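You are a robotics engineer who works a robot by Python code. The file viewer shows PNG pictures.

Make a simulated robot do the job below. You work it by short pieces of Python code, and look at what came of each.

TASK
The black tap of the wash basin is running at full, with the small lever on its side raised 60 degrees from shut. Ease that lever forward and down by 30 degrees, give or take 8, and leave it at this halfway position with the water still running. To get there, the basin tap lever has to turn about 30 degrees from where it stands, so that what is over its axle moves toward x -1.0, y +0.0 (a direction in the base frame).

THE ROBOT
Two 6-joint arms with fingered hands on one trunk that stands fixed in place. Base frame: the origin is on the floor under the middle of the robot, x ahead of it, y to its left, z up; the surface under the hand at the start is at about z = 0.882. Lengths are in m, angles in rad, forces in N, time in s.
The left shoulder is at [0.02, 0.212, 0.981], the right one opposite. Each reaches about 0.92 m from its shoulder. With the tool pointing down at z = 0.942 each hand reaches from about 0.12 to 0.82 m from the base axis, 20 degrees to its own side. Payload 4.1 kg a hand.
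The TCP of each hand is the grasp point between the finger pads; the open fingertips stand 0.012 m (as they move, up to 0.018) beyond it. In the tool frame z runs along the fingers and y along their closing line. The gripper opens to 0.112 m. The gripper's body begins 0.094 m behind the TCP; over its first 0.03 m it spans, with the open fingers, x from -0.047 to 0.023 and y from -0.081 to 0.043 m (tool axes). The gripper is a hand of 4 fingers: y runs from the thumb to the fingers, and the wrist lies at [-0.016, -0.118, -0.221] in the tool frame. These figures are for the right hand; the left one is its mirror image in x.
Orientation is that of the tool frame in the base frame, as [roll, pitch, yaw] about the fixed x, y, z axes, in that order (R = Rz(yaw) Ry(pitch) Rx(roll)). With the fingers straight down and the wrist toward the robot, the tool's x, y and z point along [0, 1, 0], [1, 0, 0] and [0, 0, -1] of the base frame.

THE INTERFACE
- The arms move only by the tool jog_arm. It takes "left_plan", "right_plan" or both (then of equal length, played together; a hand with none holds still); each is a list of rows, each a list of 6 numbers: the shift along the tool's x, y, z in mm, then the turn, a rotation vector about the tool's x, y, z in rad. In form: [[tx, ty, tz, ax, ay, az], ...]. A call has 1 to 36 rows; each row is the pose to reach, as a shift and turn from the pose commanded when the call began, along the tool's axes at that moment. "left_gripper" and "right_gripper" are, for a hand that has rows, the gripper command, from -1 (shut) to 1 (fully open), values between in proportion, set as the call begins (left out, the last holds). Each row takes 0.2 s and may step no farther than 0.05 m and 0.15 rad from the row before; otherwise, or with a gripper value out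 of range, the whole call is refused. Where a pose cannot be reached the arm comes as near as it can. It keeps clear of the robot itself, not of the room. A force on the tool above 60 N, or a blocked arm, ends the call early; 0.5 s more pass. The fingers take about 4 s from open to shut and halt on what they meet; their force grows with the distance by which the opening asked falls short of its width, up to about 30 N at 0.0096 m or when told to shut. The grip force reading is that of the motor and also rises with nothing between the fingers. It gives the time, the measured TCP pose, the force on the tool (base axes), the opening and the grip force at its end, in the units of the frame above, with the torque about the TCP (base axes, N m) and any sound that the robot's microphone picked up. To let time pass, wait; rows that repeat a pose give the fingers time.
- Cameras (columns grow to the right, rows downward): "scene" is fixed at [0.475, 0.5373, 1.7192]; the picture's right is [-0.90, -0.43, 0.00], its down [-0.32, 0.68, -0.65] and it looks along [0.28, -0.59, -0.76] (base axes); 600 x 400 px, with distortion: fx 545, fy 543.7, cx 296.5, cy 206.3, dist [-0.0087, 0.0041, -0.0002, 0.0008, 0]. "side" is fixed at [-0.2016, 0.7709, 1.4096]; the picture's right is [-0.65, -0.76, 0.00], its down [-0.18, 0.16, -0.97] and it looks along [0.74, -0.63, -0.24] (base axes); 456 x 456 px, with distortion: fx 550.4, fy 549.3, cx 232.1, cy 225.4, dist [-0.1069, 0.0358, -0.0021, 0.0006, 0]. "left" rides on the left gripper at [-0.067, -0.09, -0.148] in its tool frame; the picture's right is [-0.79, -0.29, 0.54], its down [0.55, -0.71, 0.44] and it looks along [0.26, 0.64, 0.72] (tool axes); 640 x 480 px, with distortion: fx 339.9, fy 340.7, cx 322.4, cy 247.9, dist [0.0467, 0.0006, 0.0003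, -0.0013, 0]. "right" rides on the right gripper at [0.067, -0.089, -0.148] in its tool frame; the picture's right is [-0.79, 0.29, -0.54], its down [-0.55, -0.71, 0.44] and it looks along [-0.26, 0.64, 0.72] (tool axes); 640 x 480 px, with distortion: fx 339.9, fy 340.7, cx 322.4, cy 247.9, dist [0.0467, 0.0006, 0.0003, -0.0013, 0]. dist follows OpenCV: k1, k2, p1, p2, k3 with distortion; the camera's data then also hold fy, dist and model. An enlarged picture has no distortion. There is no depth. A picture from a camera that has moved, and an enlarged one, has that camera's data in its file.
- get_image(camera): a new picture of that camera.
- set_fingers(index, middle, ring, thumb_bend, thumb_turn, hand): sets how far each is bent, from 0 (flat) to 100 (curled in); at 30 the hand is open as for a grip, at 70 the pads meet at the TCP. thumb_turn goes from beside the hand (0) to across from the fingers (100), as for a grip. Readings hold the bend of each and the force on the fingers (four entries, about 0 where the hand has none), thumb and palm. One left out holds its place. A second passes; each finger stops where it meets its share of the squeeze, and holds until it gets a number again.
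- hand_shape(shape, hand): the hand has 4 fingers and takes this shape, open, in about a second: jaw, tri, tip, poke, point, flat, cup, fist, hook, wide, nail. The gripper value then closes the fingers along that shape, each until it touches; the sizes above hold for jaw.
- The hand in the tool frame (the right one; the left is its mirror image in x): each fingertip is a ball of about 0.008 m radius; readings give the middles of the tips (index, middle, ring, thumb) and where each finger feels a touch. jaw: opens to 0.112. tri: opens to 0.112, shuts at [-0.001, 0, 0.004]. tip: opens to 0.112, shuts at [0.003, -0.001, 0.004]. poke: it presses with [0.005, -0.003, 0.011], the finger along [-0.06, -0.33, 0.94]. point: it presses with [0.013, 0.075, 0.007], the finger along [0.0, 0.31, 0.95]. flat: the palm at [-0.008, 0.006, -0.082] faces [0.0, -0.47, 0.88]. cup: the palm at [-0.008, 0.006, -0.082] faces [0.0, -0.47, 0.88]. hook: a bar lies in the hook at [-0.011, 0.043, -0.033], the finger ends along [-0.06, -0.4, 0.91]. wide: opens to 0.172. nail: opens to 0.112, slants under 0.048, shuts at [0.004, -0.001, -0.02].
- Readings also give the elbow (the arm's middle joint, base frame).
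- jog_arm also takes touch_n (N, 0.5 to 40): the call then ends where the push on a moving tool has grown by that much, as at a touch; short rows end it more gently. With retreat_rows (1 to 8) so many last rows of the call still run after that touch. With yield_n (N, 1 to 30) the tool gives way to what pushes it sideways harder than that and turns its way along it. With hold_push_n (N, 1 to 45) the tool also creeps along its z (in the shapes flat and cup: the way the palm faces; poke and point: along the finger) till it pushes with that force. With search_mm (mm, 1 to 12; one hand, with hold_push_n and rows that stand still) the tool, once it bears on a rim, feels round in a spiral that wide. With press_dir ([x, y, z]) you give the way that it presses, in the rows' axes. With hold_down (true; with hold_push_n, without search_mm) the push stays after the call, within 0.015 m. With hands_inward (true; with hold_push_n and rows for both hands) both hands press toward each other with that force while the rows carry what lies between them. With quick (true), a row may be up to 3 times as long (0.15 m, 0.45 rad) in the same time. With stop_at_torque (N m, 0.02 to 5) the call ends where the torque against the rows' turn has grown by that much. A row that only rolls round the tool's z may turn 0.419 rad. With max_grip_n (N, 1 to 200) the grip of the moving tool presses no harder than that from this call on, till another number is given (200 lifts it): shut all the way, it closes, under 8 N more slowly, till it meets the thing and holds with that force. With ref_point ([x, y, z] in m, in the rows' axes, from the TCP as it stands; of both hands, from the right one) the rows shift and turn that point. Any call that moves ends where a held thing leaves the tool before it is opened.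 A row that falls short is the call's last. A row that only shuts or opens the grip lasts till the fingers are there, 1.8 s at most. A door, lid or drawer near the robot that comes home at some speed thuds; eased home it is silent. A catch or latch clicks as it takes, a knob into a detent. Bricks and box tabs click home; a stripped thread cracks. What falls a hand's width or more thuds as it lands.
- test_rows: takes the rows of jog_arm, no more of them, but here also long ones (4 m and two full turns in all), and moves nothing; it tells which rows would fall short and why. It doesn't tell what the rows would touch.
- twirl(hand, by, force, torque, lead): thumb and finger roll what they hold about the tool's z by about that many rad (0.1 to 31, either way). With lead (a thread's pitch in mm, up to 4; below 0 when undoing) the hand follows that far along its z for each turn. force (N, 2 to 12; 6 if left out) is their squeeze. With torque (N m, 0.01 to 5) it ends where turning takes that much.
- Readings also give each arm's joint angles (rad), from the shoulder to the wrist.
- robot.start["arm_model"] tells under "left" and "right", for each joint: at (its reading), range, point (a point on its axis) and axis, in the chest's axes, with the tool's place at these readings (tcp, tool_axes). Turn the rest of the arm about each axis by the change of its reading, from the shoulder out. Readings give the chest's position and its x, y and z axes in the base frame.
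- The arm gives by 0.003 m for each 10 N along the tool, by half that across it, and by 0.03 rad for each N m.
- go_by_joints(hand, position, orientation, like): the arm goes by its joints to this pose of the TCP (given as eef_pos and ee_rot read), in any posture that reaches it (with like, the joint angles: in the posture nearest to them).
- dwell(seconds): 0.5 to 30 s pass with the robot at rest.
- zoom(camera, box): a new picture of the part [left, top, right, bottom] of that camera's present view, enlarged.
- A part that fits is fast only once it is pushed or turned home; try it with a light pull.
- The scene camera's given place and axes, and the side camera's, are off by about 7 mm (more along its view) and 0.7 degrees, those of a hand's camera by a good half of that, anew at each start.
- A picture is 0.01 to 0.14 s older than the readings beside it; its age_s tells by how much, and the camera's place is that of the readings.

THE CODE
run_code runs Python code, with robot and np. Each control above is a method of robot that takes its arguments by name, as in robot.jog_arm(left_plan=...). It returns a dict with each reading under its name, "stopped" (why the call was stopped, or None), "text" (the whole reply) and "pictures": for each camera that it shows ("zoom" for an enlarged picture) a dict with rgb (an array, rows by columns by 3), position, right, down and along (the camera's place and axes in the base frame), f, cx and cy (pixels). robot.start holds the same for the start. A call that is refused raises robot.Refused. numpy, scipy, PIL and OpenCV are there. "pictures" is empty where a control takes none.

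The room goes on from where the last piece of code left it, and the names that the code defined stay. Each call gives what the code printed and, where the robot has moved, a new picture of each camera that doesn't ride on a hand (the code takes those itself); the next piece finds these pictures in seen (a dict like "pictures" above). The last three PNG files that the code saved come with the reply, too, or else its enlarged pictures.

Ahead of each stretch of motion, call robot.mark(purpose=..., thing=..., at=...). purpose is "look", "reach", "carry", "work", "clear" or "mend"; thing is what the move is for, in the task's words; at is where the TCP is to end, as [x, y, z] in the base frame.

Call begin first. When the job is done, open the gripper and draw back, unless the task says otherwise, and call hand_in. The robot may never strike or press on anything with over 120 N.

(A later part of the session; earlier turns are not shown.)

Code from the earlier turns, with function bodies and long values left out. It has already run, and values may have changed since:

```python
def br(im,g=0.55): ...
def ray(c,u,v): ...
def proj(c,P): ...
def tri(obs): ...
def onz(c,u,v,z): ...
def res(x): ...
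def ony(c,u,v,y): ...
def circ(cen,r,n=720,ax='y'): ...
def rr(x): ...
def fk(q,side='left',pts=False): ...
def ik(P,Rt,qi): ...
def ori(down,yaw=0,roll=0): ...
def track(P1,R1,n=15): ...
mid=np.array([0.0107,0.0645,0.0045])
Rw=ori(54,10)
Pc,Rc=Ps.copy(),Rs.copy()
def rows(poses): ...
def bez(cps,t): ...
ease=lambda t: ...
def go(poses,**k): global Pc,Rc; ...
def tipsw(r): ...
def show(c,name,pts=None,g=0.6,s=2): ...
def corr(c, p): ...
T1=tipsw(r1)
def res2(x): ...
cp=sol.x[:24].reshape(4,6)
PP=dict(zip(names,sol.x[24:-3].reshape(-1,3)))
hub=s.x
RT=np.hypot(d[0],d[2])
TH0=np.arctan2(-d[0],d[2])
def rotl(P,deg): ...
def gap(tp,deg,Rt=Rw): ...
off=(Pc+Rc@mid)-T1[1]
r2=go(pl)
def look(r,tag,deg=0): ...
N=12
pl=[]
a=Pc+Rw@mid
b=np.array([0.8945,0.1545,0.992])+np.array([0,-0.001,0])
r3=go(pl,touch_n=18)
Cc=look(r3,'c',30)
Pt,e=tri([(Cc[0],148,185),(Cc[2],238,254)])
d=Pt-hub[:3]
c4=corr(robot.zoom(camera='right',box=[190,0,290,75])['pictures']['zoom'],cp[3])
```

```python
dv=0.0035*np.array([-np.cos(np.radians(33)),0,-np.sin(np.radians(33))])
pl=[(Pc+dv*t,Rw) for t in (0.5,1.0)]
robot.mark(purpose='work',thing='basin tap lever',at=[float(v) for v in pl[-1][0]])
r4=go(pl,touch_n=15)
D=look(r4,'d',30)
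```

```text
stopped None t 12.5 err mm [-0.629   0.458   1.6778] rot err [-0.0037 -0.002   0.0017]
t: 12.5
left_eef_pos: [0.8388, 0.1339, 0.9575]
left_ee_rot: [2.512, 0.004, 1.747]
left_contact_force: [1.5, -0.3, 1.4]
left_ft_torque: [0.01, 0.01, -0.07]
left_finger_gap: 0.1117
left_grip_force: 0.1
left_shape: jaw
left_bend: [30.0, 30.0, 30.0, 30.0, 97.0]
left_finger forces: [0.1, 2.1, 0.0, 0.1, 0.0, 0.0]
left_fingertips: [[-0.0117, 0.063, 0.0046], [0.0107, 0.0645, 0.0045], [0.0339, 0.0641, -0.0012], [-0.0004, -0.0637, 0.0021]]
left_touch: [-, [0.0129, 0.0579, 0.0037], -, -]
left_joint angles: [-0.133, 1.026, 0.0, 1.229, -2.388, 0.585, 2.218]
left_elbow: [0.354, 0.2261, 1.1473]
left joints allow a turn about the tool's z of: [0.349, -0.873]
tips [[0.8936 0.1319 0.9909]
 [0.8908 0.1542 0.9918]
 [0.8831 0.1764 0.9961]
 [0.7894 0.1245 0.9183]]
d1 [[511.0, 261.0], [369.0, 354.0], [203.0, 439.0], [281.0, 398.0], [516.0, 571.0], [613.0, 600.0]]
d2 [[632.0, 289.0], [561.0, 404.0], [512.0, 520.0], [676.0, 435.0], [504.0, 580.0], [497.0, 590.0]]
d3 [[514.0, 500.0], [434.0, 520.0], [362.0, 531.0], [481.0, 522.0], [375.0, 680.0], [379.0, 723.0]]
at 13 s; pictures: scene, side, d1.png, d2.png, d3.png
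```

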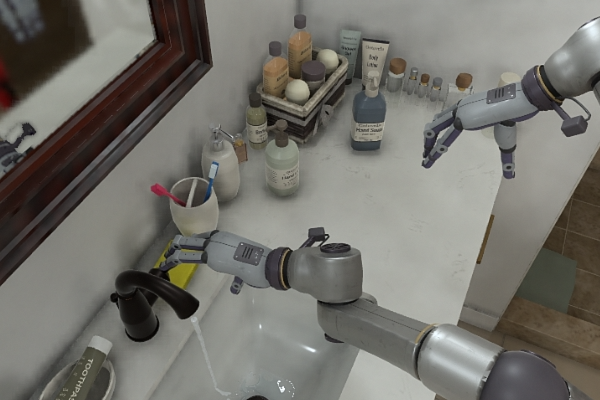

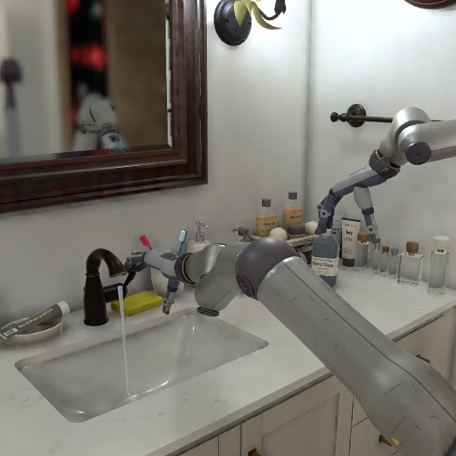

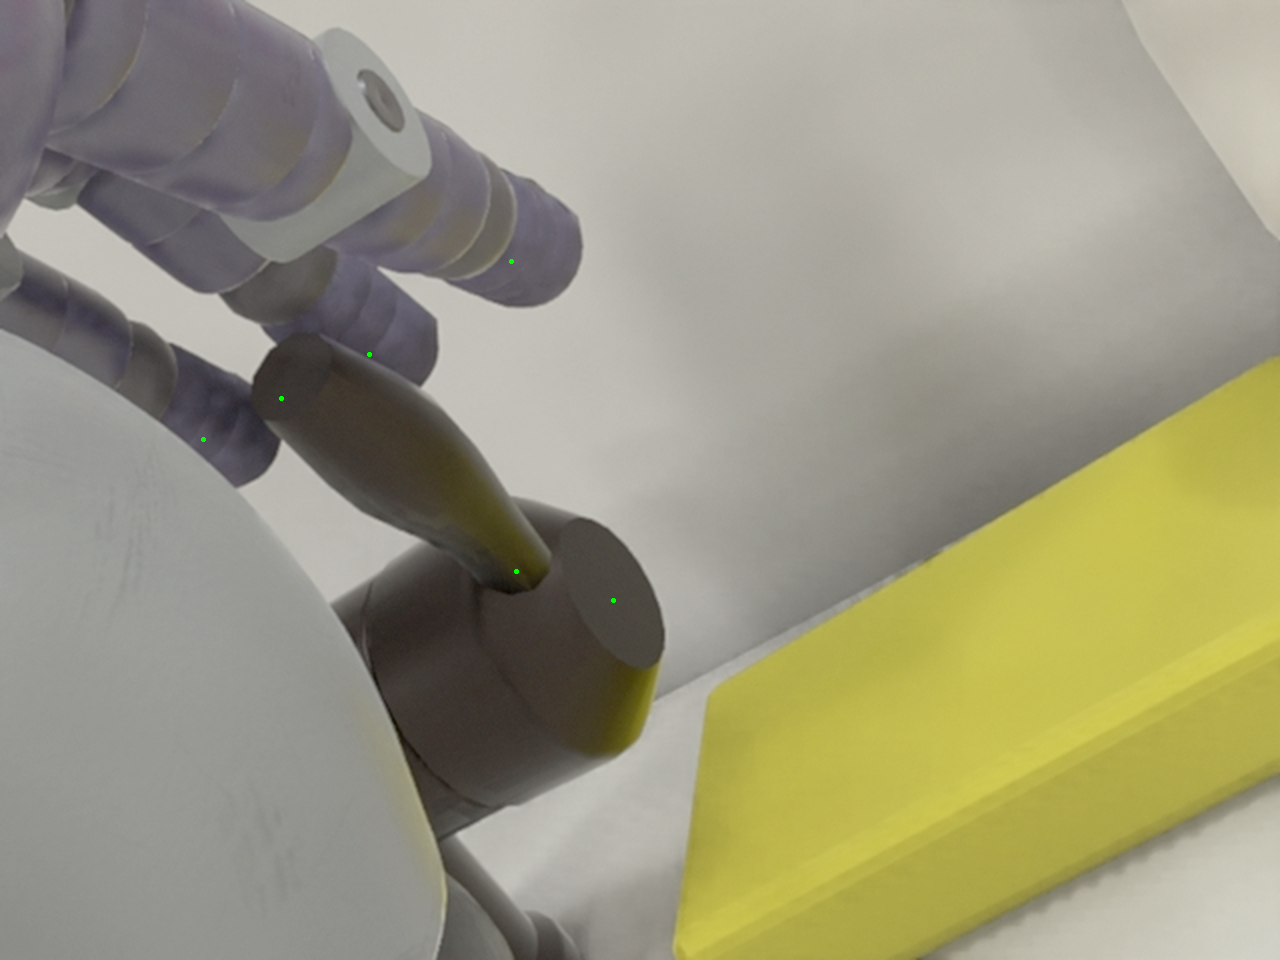

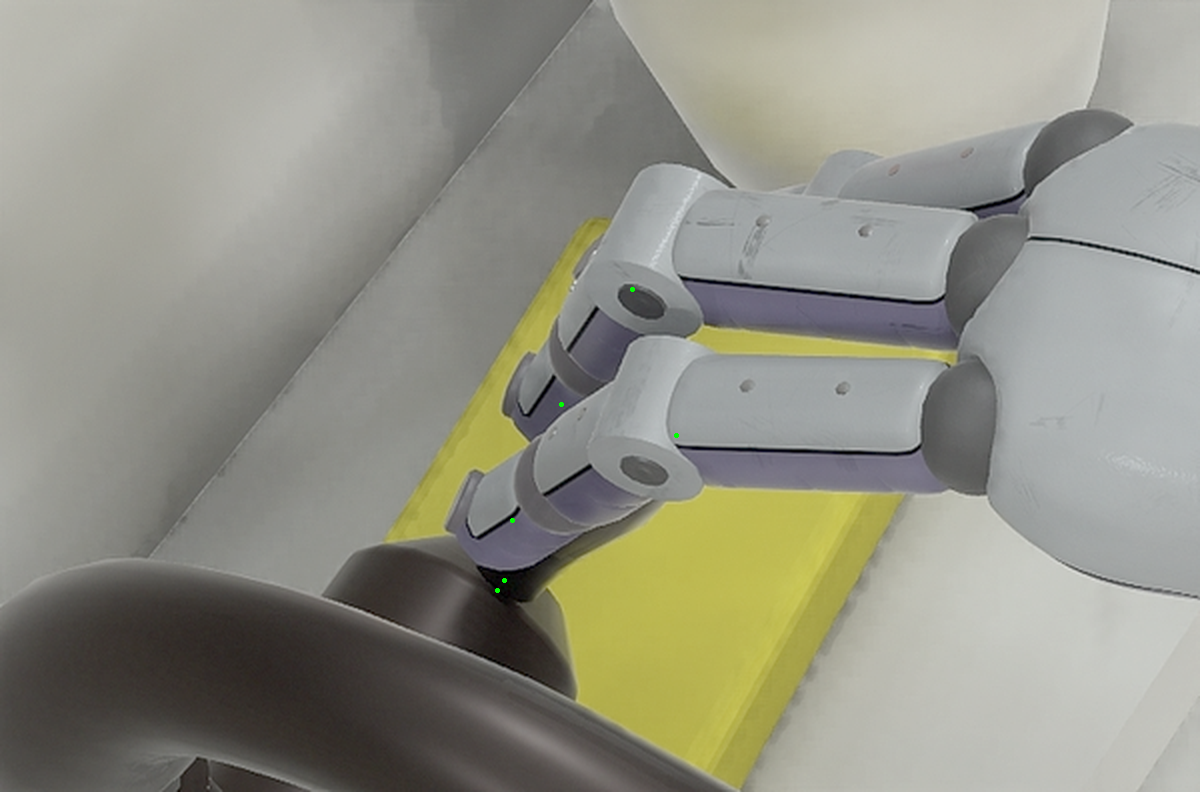

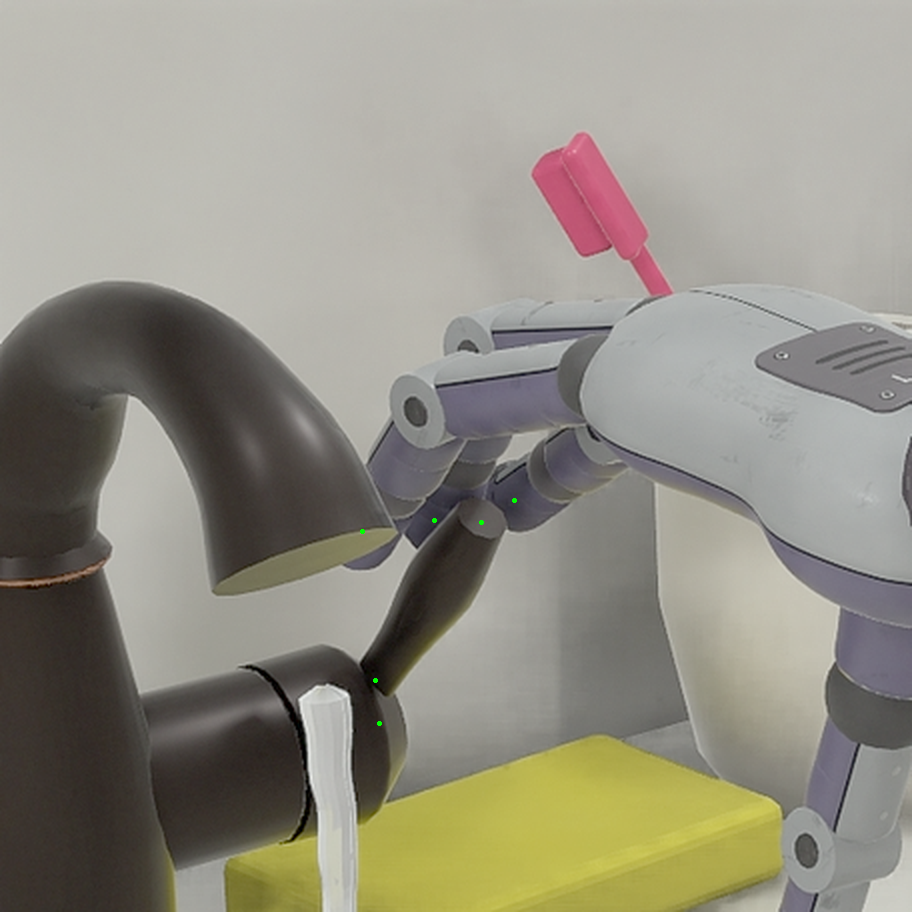

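```python
a=Pc+Rw@mid;N=16;pl=[]
cps=[a,a+[0.022,0,0.04],[0.88,0.15,1.085],[0.74,0.15,1.10],[0.60,0.17,1.11]]
for i in range(1,N+1):
    tp=bez(cps,ease(i/N));pl.append((tp-Rw@mid,Rw));print(tp,gap(tp,29.3))
g=[gap(p+Rw@mid,29.3).min() for p,_ in pl]
assert g[0]>gap(a,29.3).min() and min(g[2:])>0.008
tr=robot.test_rows(left_plan=rows(pl))['text'];print(tr)
assert 'every row is in reach' in tr
robot.mark(purpose='clear',thing='basin tap lever',at=[float(v) for v in pl[-1][0]])
r5=go(pl)
e2_=corr(robot.zoom(camera='scene',box=[120,220,225,290])['pictures']['zoom'],cp[0])
e3_=corr(robot.zoom(camera='side',box=[90,222,175,307])['pictures']['zoom'],cp[1])
e4_=corr(robot.zoom(camera='right',box=[190,0,290,75])['pictures']['zoom'],cp[3])
pts=np.array([rotl(PP['tip'],dg) for dg in (0,22,30,38)])
show(e2_,'e2',pts);show(e3_,'e3',pts);show(e4_,'e4',pts)
```

```text
[0.8925 0.1535 0.9919] [ 0.0138 -0.0011  0.0062]
[0.8947 0.1535 0.9971] [0.016  0.0038 0.0098]
[0.8967 0.1533 1.0055] [0.0204 0.0107 0.0155]
[0.8965 0.1531 1.0165] [0.0264 0.0179 0.0223]
[0.892  0.1527 1.0295] [0.0323 0.0249 0.0306]
[0.8812 0.1524 1.0436] [0.0403 0.035  0.0419]
[0.8628 0.1522 1.0577] [0.0532 0.0498 0.0579]
[0.8366 0.1523 1.0707] [0.0729 0.0712 0.0797]
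[0.8034 0.1531 1.0818] [0.0995 0.0986 0.1076]
[0.7653 0.1547 1.0908] [0.1303 0.1308 0.1405]
[0.725  0.1571 1.0976] [0.1647 0.1662 0.1762]
[0.686  0.1602 1.1025] [0.1994 0.2015 0.2117]
[0.6514 0.1636 1.1059] [0.2309 0.2335 0.2438]
[0.624  0.1668 1.1082] [0.2562 0.2591 0.2695]
[0.6063 0.1691 1.1095] [0.2728 0.2759 0.2864]
[0.6  0.17 1.11] [0.2787 0.2818 0.2924]
every row is in reach
left fingertips at the last pose, as now bent (base frame): [[0.602, 0.147, 1.11], [0.598, 0.17, 1.111], [0.592, 0.192, 1.114], [0.497, 0.141, 1.037]]
stopped None t 17.0 err mm [0.2357 0.458  0.4716] rot err [-0.0009 -0.0004  0.0007]
t: 17.0
left_eef_pos: [0.5481, 0.1504, 1.0762]
left_ee_rot: [2.513, 0.001, 1.746]
left_contact_force: [0.0, 0.2, -1.4]
left_ft_torque: [0.01, 0.03, -0.02]
left_finger_gap: 0.1119
left_grip_force: 0.0
left_shape: jaw
left_bend: [30.0, 30.0, 30.0, 30.0, 97.0]
left_finger forces: [0.1, 0.1, 0.0, 0.0, 0.1, 0.0]
left_fingertips: [[-0.0117, 0.063, 0.0046], [0.0107, 0.0645, 0.0045], [0.0339, 0.0641, -0.0012], [-0.0004, -0.0637, 0.0021]]
left_joint angles: [-0.326, 0.213, 0.0, 2.353, -2.372, 0.899, 2.391]
left_elbow: [0.1267, 0.302, 1.3314]
left joints allow a turn about the tool's z of: [0.349, -1.396]
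tips [[0.603  0.1483 1.1095]
 [0.6002 0.1705 1.1105]
 [0.5925 0.1927 1.1148]
 [0.4987 0.1412 1.037 ]]
e2 [[464.0, 303.0], [622.0, 395.0], [676.0, 435.0], [727.0, 478.0]]
e3 [[400.0, 434.0], [460.0, 492.0], [481.0, 522.0], [500.0, 557.0]]
e4 [[771.0, -118.0], [613.0, -30.0], [551.0, 22.0], [490.0, 84.0]]
at 17 s; pictures: scene, side, e2.png, e3.png, e4.png
```

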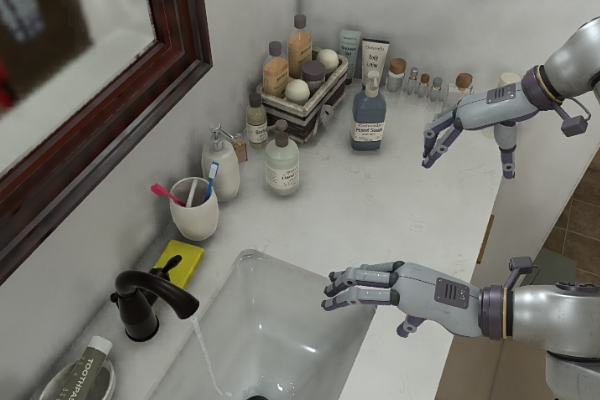

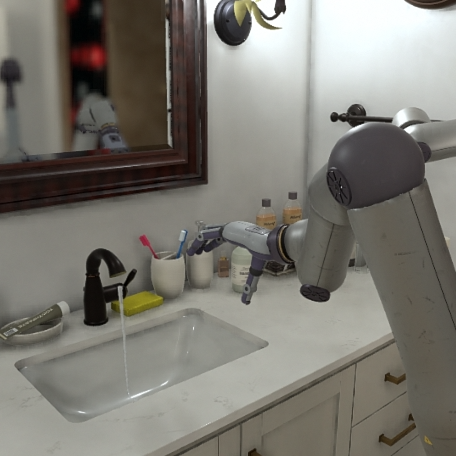

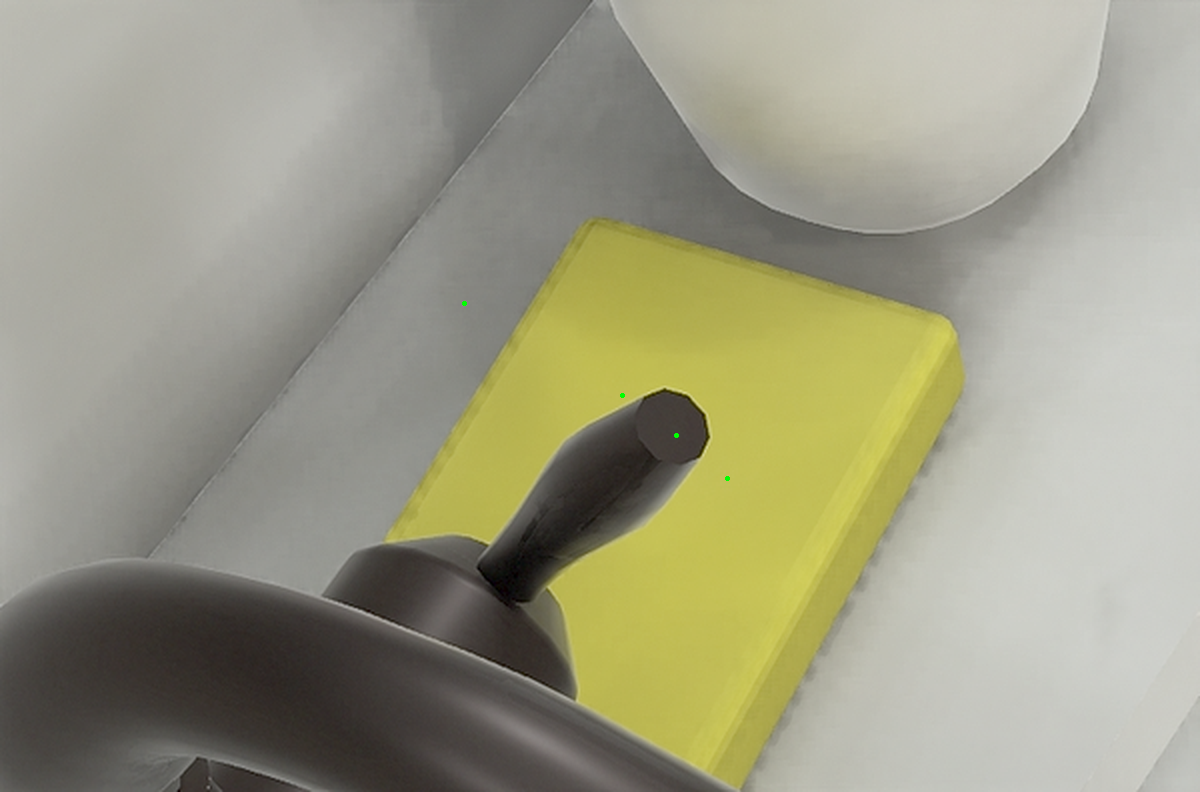

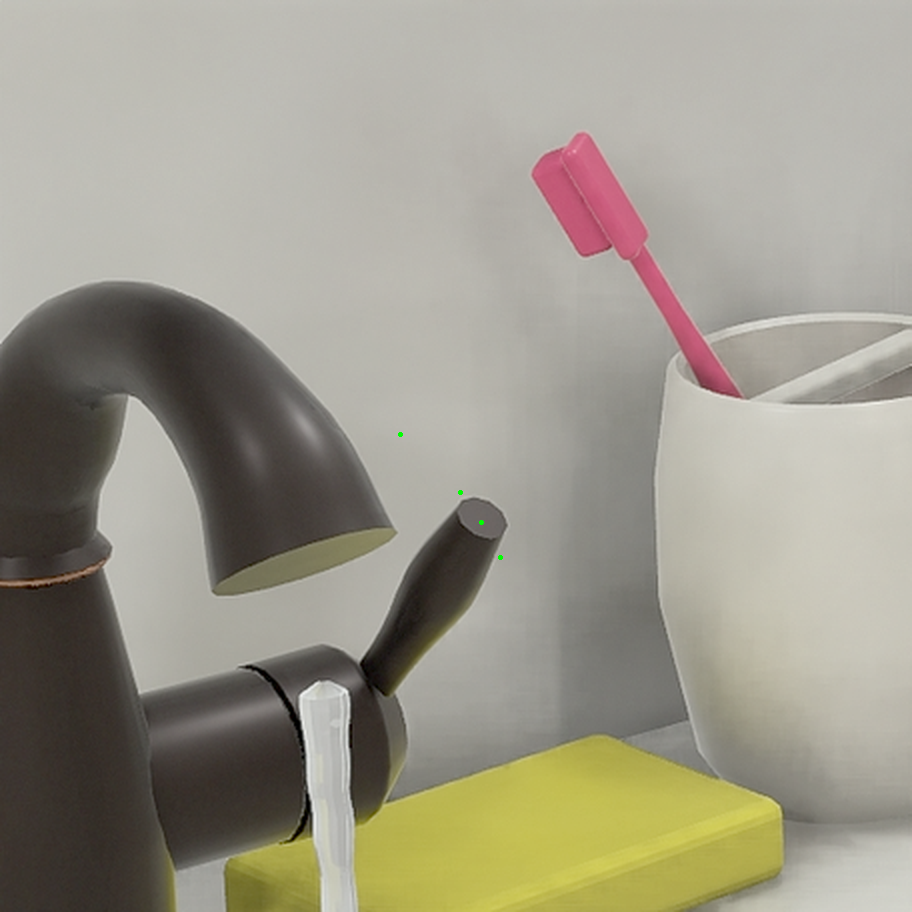

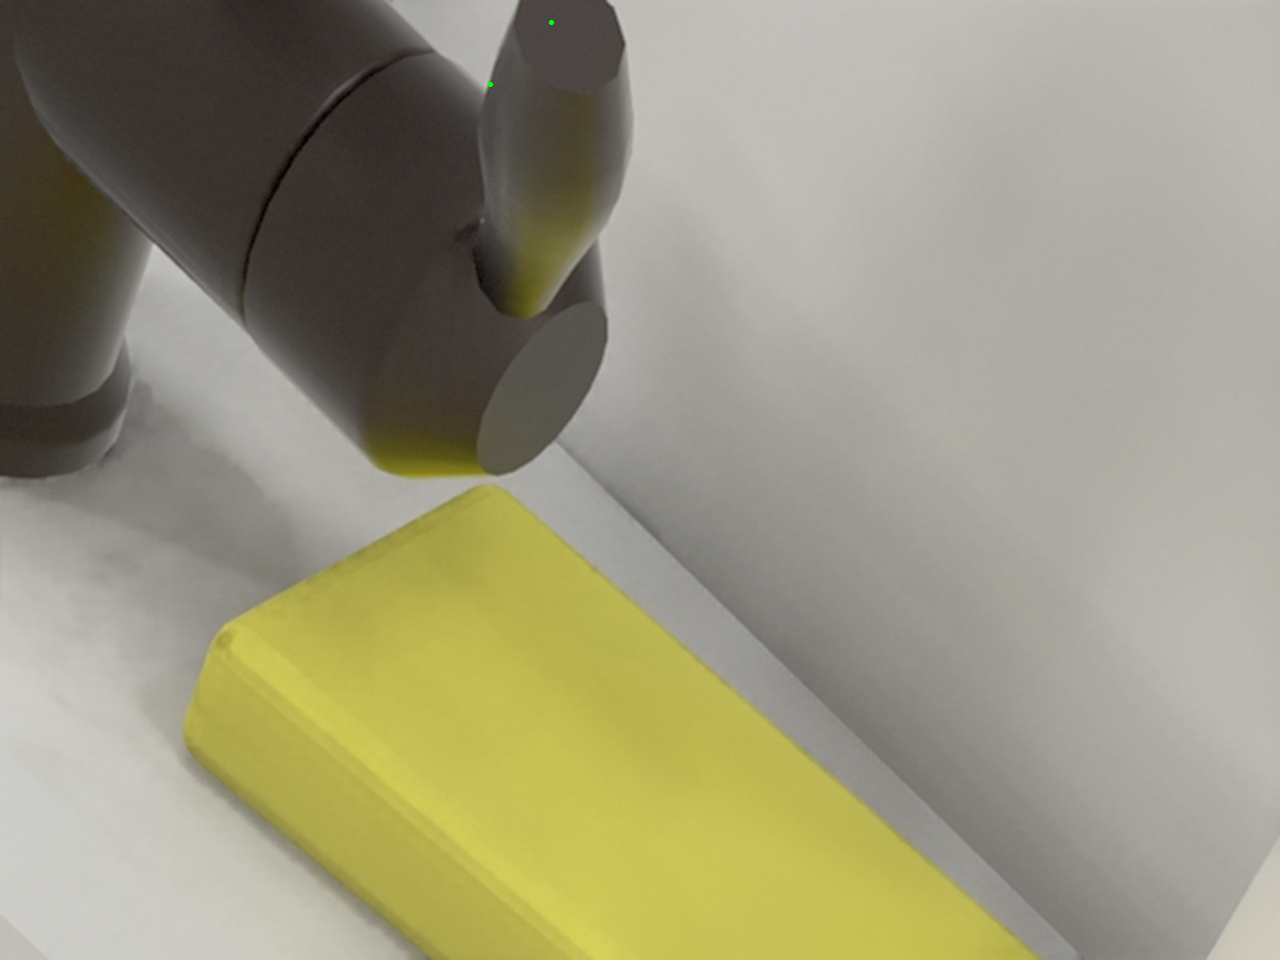

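Request:
hand_in()

```text
Handed in.
```

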